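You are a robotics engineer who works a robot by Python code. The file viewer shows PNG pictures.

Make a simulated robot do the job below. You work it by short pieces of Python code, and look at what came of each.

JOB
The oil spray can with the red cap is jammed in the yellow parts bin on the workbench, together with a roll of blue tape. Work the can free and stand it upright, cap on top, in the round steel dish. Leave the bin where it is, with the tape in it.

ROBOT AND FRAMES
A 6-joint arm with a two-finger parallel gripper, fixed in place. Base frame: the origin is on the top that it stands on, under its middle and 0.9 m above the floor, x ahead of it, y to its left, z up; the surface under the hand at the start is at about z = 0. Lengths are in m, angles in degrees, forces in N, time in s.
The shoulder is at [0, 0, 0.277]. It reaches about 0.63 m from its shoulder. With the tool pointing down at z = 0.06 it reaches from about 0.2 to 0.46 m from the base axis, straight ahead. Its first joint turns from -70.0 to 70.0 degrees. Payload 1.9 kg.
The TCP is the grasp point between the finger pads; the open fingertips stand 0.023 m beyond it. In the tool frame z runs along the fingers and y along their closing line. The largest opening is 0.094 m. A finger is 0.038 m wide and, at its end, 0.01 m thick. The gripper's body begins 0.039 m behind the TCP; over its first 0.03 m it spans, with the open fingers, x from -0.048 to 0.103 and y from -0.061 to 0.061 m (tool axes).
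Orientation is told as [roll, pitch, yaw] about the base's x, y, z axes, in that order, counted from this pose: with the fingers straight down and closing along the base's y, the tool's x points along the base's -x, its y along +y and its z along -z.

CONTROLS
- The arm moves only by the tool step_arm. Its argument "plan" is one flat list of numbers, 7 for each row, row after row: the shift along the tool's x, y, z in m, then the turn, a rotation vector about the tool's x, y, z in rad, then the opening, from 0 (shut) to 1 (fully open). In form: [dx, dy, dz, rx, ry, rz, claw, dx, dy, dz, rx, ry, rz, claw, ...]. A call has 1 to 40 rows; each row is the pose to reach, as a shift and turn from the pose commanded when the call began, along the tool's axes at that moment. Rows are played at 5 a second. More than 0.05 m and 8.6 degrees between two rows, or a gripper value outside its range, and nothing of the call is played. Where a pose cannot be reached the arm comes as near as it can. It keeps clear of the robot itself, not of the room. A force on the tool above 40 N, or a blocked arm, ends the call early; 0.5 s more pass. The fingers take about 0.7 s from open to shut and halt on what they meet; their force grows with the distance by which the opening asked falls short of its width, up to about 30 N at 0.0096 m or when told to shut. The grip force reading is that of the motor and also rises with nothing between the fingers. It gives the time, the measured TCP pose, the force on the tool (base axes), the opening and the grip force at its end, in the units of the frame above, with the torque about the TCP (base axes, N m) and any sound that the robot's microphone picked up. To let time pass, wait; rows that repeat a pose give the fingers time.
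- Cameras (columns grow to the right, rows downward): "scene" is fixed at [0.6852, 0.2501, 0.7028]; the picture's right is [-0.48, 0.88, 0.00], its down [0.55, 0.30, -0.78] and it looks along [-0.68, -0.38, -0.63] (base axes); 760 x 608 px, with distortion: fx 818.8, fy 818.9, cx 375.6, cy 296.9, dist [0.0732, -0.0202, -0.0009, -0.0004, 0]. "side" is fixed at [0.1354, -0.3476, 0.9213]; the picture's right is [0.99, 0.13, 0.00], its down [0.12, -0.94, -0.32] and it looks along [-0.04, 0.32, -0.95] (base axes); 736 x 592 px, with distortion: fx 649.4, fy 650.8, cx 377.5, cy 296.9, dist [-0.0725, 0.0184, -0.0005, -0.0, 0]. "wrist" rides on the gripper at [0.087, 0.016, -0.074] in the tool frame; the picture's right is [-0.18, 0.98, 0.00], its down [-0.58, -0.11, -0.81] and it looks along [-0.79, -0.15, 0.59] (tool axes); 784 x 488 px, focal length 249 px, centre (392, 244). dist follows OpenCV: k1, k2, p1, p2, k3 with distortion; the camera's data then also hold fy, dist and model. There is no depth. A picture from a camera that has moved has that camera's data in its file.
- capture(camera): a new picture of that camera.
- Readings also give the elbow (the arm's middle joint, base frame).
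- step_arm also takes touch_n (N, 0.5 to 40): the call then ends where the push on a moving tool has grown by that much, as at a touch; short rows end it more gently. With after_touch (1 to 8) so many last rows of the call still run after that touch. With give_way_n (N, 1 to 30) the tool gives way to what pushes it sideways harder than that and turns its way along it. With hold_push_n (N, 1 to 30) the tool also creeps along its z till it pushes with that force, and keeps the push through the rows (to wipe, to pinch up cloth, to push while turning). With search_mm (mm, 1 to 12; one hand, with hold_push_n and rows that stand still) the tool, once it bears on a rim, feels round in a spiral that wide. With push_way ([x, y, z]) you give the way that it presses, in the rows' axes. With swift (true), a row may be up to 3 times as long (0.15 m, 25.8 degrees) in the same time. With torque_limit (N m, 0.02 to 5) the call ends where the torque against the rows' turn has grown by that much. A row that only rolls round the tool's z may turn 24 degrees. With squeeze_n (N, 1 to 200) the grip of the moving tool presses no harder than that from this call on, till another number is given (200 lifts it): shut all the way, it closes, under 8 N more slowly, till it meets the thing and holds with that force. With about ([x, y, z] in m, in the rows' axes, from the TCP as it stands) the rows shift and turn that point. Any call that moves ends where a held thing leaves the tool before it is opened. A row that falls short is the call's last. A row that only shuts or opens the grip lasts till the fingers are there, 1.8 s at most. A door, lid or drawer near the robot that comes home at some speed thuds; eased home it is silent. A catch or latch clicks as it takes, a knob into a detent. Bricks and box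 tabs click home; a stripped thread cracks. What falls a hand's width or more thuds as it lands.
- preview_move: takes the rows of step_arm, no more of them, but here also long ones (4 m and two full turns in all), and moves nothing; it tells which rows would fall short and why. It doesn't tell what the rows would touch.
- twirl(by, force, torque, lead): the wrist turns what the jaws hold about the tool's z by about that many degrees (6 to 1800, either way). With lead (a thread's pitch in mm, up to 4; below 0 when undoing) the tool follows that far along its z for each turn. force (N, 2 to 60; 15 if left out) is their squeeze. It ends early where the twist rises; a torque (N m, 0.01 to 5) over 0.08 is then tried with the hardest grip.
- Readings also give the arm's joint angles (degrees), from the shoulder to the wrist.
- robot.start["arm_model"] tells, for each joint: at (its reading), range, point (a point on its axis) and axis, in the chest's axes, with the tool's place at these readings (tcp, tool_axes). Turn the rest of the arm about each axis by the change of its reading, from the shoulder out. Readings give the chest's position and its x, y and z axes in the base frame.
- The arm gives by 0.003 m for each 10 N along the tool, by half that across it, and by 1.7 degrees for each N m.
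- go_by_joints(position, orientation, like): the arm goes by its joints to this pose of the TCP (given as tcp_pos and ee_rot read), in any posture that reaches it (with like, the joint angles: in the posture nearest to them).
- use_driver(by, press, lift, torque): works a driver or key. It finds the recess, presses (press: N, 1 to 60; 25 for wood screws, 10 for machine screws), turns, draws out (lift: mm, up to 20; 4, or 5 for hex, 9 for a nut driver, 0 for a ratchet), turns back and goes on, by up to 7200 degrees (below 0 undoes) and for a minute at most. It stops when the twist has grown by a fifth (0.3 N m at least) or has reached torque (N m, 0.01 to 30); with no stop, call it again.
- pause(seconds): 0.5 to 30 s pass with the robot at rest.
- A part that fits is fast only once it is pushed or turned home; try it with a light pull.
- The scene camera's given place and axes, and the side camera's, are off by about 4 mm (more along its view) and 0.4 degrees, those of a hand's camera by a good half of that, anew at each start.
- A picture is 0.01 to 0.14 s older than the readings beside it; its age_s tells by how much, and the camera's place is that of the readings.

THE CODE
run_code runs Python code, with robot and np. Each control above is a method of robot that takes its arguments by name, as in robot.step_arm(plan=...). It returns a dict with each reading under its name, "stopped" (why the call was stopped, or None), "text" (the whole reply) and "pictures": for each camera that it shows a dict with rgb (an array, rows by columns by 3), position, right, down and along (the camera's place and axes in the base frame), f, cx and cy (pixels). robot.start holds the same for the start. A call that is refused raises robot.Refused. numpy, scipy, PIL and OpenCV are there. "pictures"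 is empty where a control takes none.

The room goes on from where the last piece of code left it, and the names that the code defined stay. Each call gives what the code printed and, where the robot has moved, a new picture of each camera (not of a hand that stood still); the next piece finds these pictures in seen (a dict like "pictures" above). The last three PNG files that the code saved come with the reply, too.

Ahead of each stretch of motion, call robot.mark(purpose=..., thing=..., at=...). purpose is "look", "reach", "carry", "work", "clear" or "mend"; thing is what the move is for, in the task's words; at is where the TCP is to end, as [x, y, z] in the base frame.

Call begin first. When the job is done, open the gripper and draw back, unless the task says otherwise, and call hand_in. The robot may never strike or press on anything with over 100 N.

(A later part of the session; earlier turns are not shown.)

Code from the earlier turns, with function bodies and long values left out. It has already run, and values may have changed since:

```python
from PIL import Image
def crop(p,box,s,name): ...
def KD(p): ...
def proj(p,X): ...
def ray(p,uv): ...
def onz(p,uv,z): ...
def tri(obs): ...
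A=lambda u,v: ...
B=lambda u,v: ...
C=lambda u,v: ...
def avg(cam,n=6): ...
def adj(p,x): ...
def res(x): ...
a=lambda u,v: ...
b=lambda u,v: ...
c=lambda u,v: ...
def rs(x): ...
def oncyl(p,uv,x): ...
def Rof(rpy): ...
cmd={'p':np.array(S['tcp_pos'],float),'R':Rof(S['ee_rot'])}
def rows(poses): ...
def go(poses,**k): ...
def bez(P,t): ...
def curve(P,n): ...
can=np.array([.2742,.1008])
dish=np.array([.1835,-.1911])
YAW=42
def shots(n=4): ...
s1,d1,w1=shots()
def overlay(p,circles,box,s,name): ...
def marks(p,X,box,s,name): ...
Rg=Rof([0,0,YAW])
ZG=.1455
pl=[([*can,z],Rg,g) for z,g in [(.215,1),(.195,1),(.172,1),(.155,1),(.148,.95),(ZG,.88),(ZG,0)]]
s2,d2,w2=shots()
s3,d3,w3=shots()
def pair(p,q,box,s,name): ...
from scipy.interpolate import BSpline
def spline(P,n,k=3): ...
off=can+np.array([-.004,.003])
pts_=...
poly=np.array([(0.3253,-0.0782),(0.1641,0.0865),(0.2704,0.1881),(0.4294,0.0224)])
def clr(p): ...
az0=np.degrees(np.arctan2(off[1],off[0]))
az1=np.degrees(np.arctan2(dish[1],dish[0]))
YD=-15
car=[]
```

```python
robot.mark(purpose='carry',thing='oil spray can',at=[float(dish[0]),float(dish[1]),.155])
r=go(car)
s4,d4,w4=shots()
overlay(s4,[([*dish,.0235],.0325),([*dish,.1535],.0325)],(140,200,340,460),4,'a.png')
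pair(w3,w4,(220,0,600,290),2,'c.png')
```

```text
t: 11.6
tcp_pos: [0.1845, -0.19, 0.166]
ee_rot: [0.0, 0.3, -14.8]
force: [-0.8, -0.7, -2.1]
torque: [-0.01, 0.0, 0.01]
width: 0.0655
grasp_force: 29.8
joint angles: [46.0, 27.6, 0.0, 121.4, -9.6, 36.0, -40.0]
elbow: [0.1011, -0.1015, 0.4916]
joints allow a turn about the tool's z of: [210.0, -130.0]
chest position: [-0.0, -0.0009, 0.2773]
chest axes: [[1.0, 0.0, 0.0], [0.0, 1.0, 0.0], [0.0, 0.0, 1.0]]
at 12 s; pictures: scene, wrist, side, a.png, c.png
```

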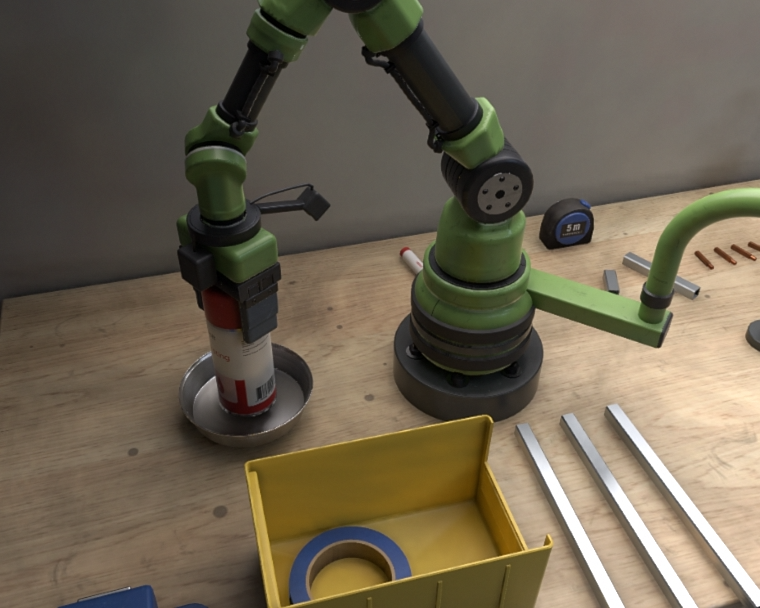

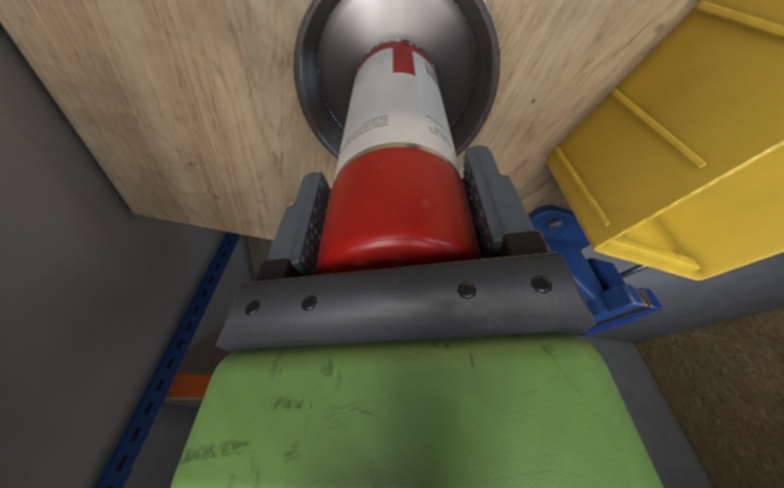

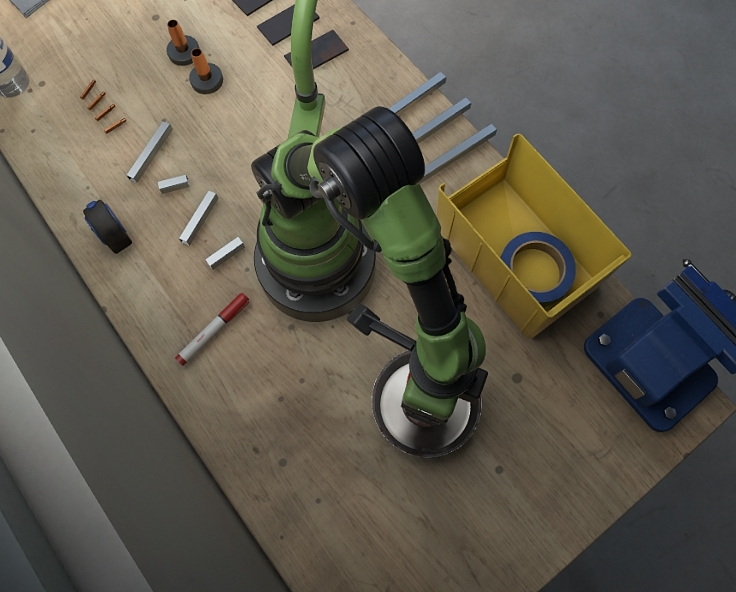

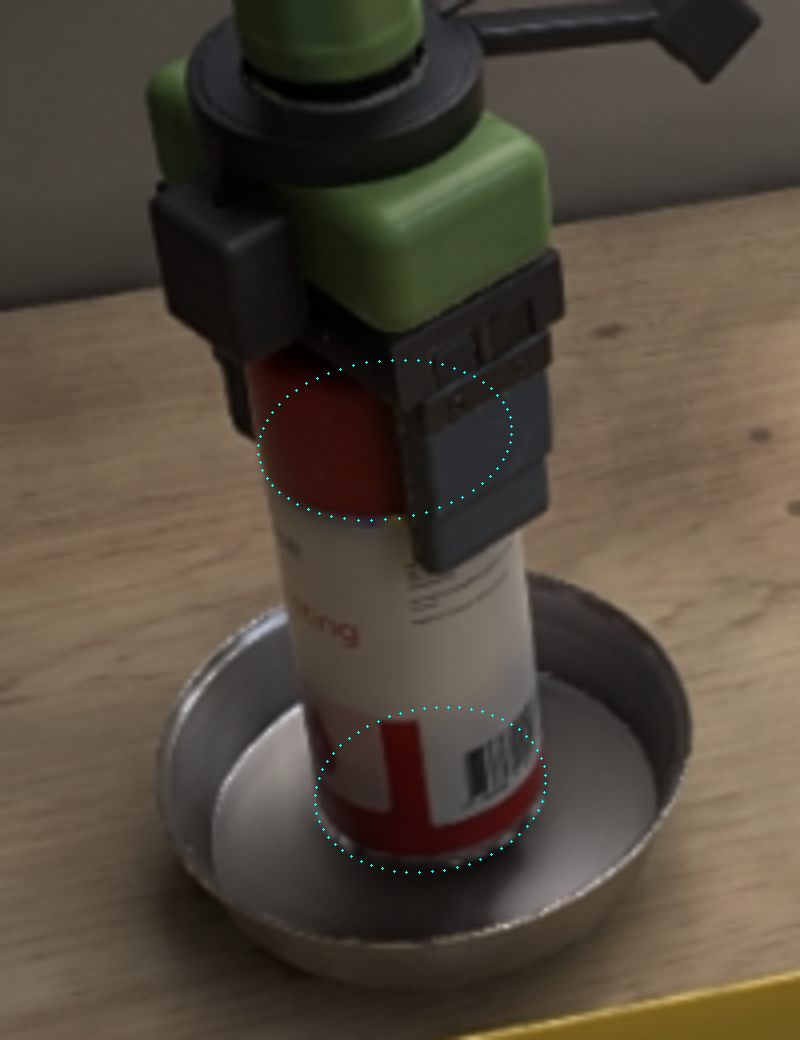

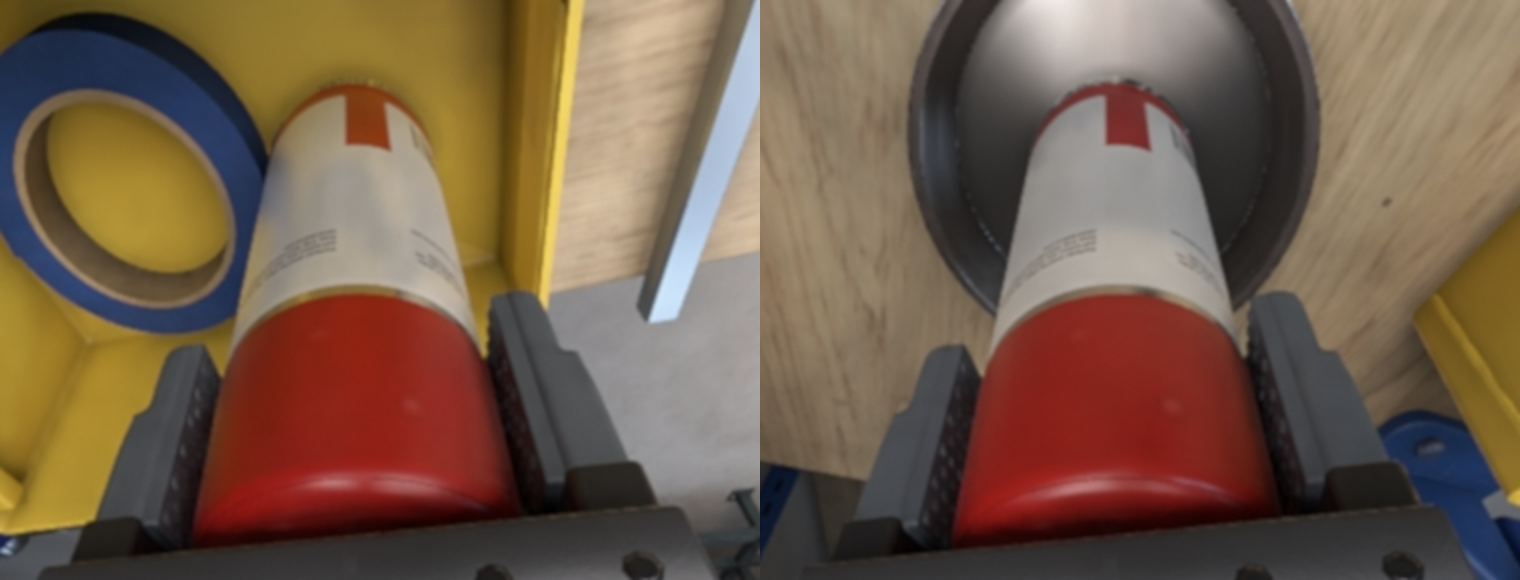

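```python
Rd=Rof([0,0,YD])
r=go([([*dish,z],Rd,0) for z in (.163,.160,.158,.1565,.155,.1535,.152,.1505,.149)],touch_n=3)
s5,d5,w5=shots()
overlay(s5,[([*dish,.012],.0325)],(140,200,340,460),4,'a.png')
```

```text
t: 13.5
tcp_pos: [0.1825, -0.1919, 0.156]
ee_rot: [0.0, 0.3, -14.8]
force: [0.9, 0.3, -3.3]
torque: [-0.01, 0.01, 0.01]
width: 0.0655
grasp_force: 30.1
joint angles: [46.0, 29.6, 0.0, 122.0, -8.8, 33.1, -39.2]
elbow: [0.102, -0.1054, 0.4887]
joints allow a turn about the tool's z of: [210.0, -130.0]
chest position: [-0.0, -0.0009, 0.2773]
chest axes: [[1.0, 0.0, 0.0], [0.0, 1.0, 0.0], [0.0, 0.0, 1.0]]
stopped in row 7: the force on the tool changed by as much as was asked; the commanded pose now lies on the row's line, as far along as the tool got
at 13 s; pictures: scene, wrist, side, a.png
```

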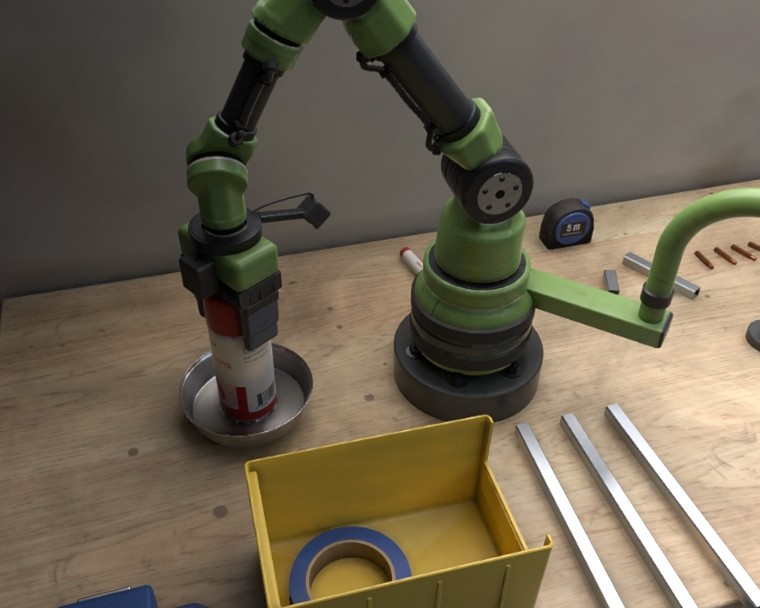

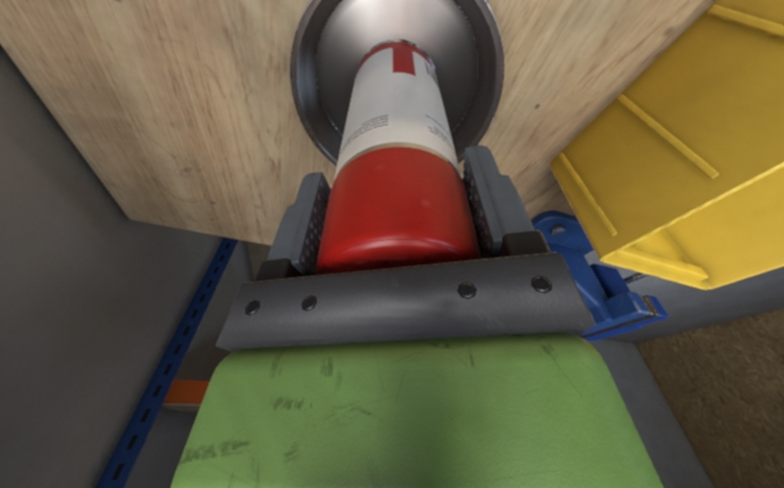

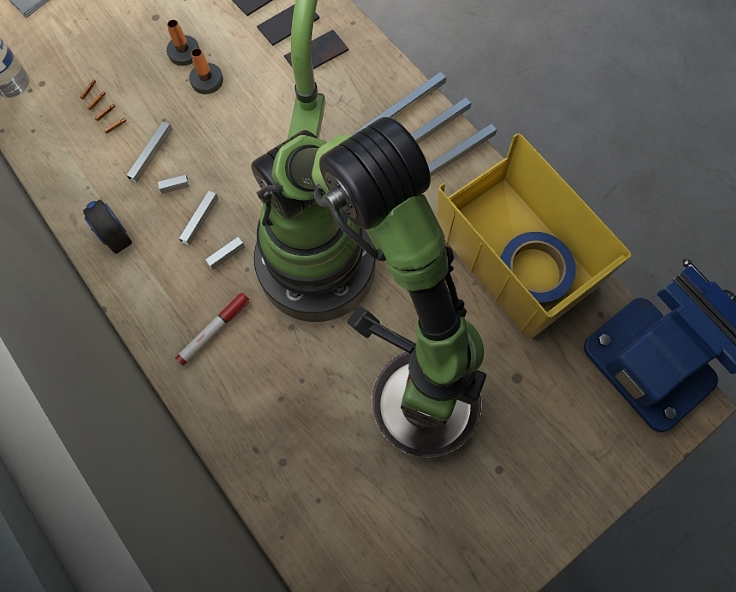

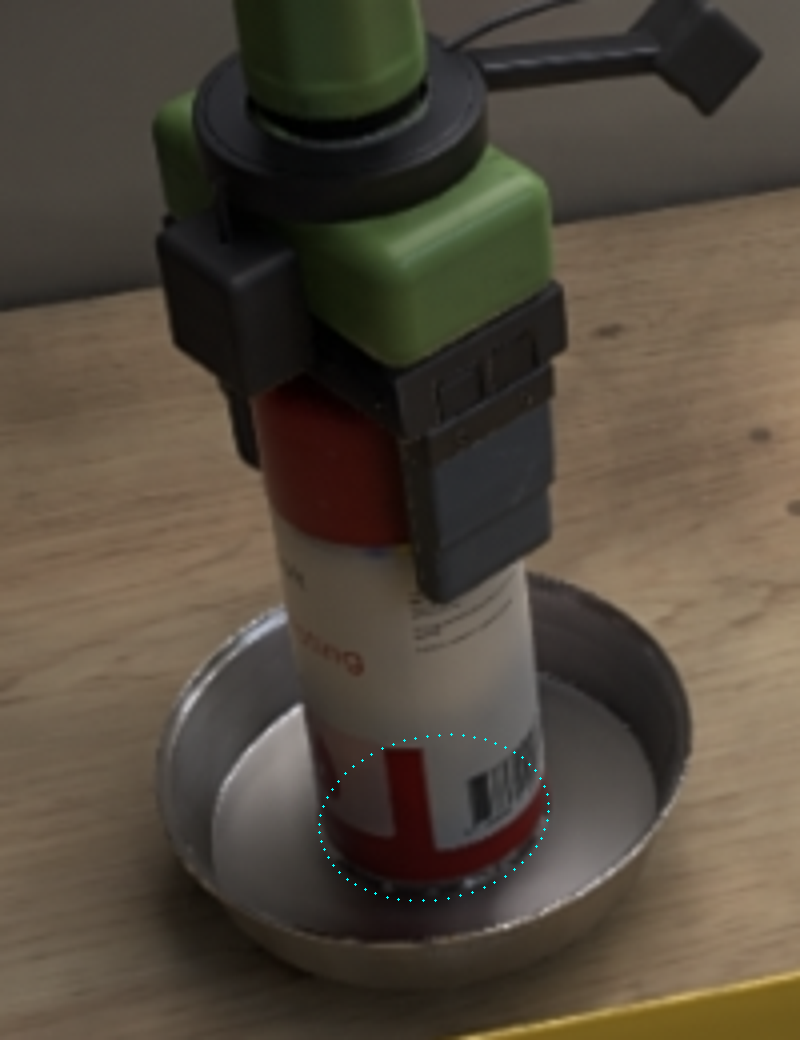

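```python
cmd['p']=np.array([*dish,.1555]); cmd['R']=Rd
r=go([([*dish,.1544],Rd,0)])
if r['force'][2]>-1.8:
    robot.mark(purpose='clear',thing='oil spray can',at=[float(dish[0]),float(dish[1]),.30])
    r=go([([*dish,.1544],Rd,1)]+[([*dish,z],Rd,1) for z in (.162,.18,.207,.24,.27,.291,.30)])
s6,d6,w6=shots()
overlay(s6,[([*dish,.012],.0325),([*dish,.186],.031)],(140,200,340,460),4,'a.png')
pair(d1,d6,(425,110,650,345),4,'b.png')
```

```text
t: 13.8
tcp_pos: [0.1826, -0.192, 0.156]
ee_rot: [0.0, 0.3, -14.8]
force: [0.1, 1.0, 0.0]
torque: [-0.02, -0.02, 0.02]
width: 0.0655
grasp_force: 29.7
joint angles: [46.0, 29.6, 0.0, 122.0, -8.8, 33.1, -39.2]
elbow: [0.102, -0.1054, 0.4887]
joints allow a turn about the tool's z of: [210.0, -130.0]
chest position: [-0.0, -0.0009, 0.2773]
chest axes: [[1.0, 0.0, 0.0], [0.0, 1.0, 0.0], [0.0, 0.0, 1.0]]
t: 16.2
tcp_pos: [0.1832, -0.1902, 0.2999]
ee_rot: [0.0, 0.3, -14.8]
force: [-0.4, -0.7, -1.2]
torque: [0.01, 0.01, 0.0]
width: 0.0935
grasp_force: 0.0
joint angles: [46.0, 10.2, 0.0, 103.5, -22.4, 78.5, -53.2]
elbow: [0.0467, -0.0512, 0.5244]
joints allow a turn about the tool's z of: [220.0, -120.0]
chest position: [-0.0, -0.0009, 0.2773]
chest axes: [[1.0, 0.0, 0.0], [0.0, 1.0, 0.0], [0.0, 0.0, 1.0]]
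at 16 s; pictures: scene, wrist, side, a.png, b.png
```

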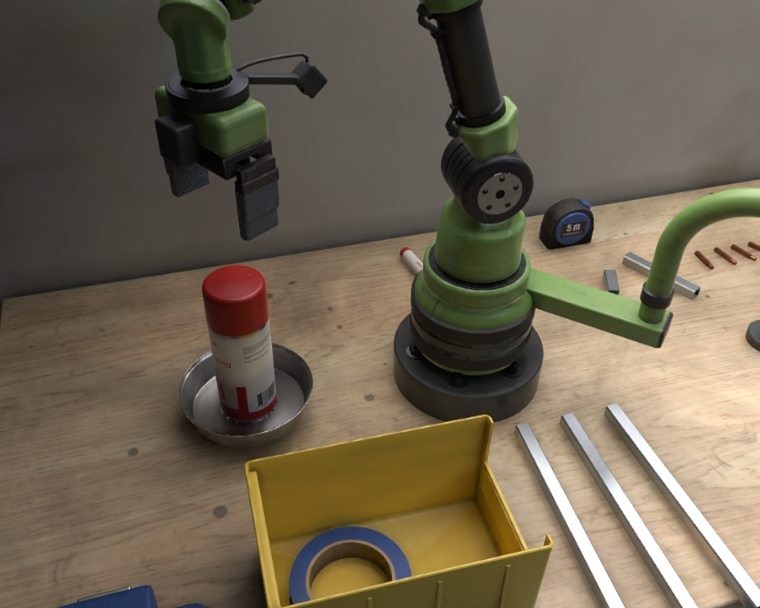

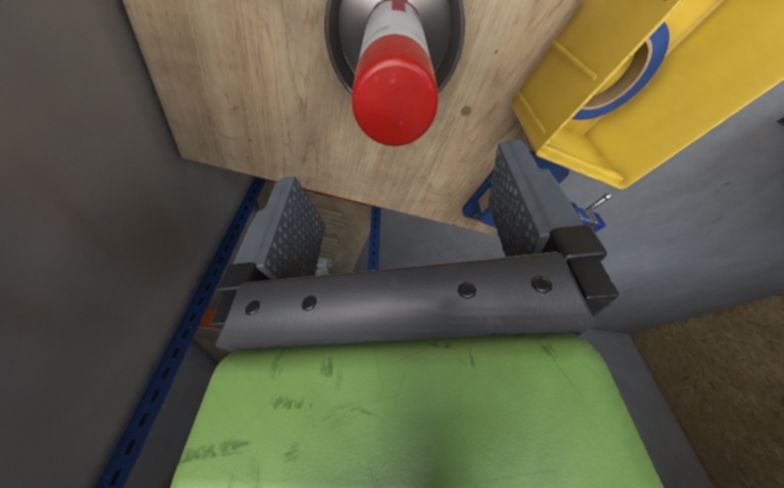

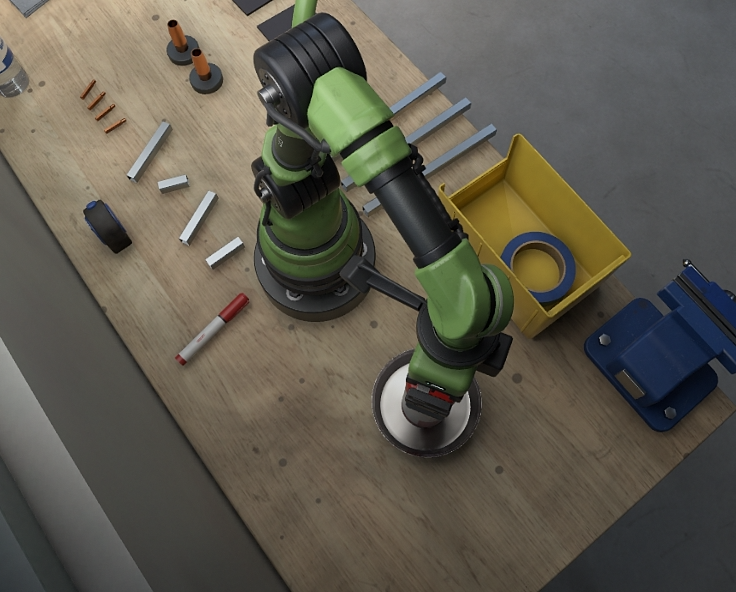

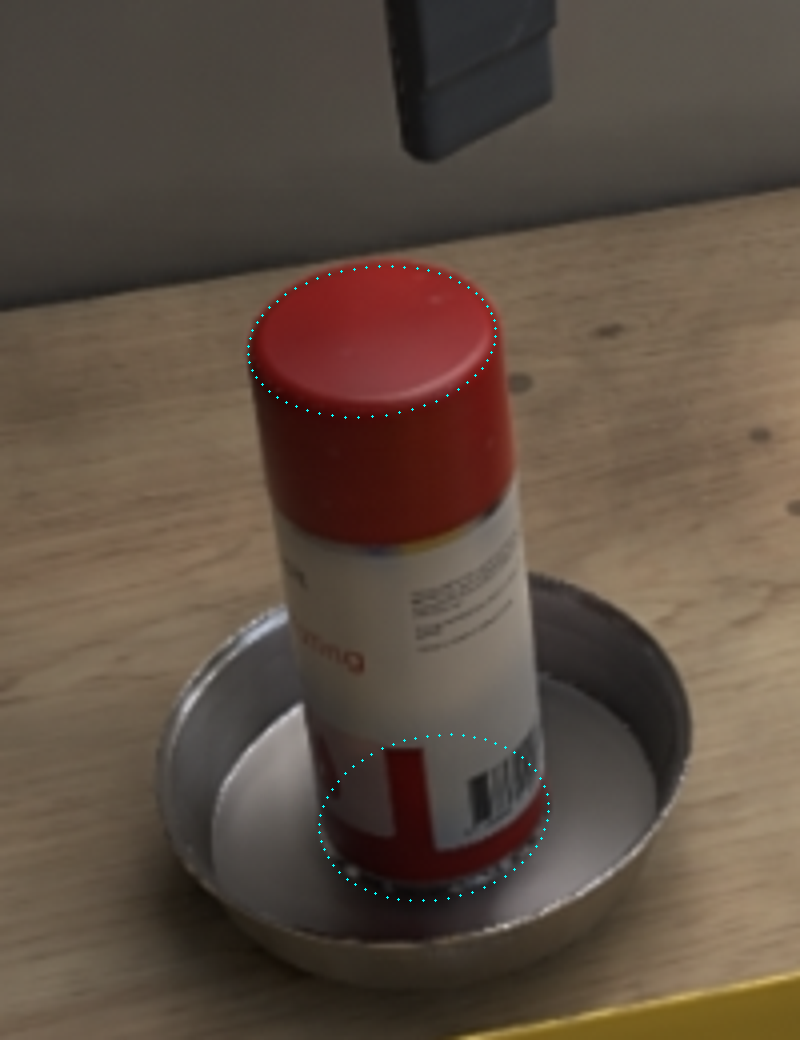

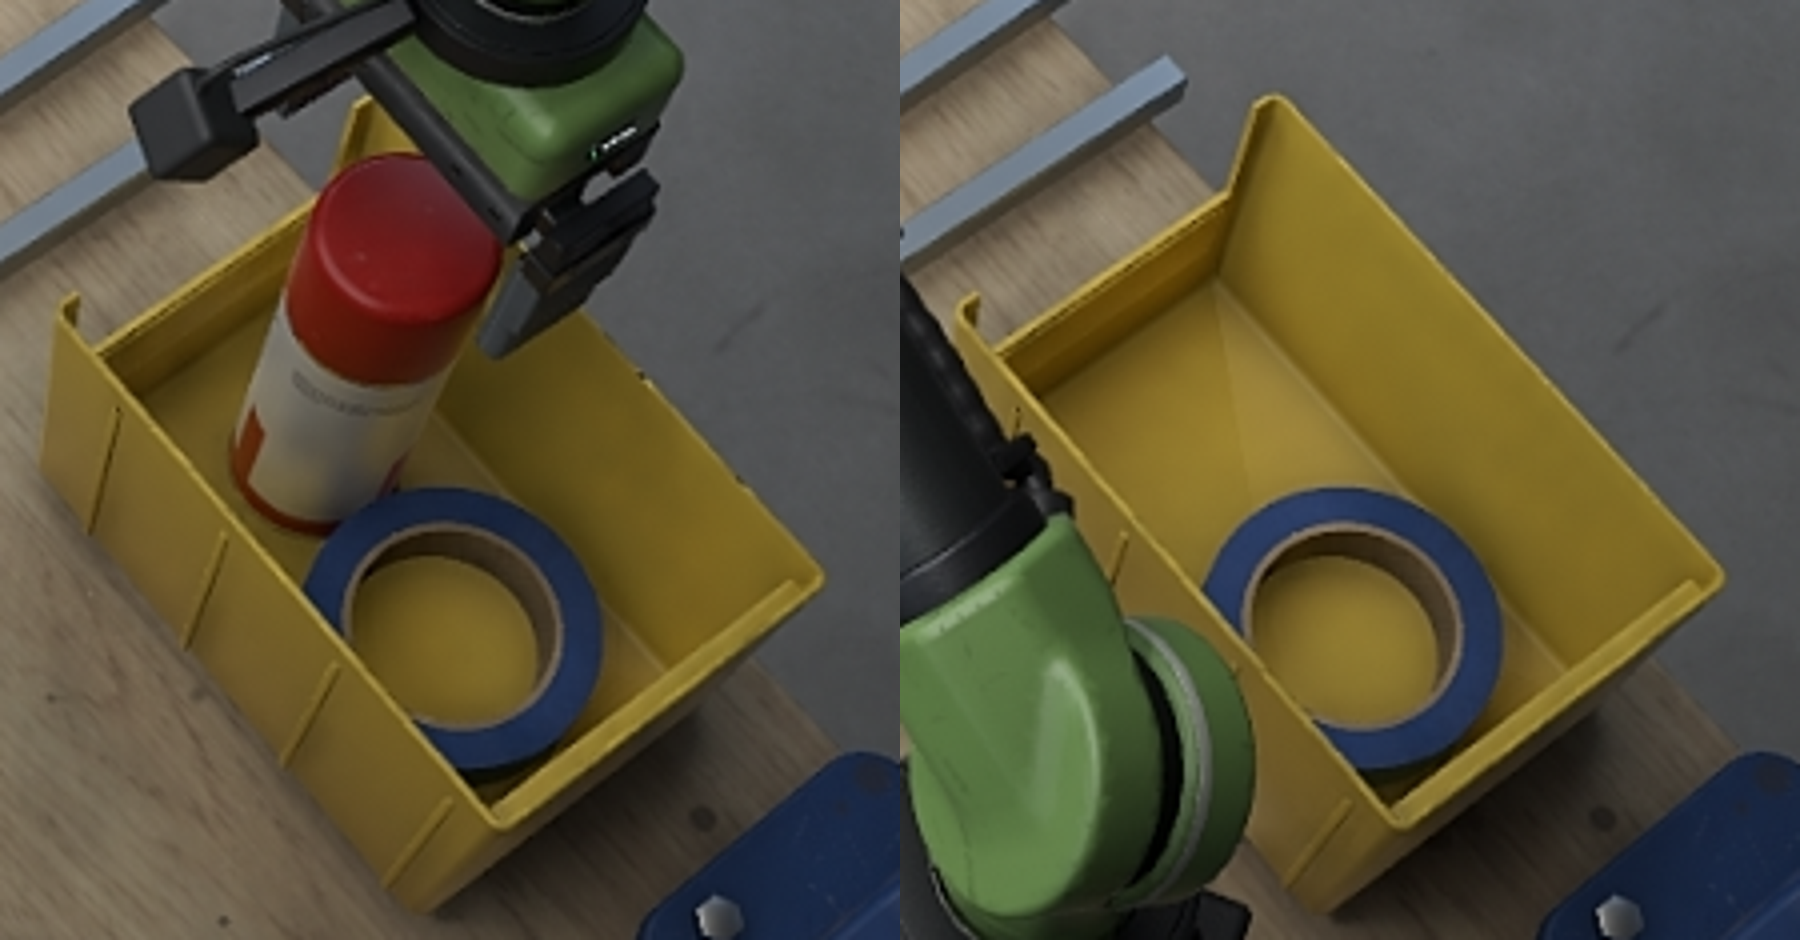

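Request:
hand_in()

```text
Handed in.
```

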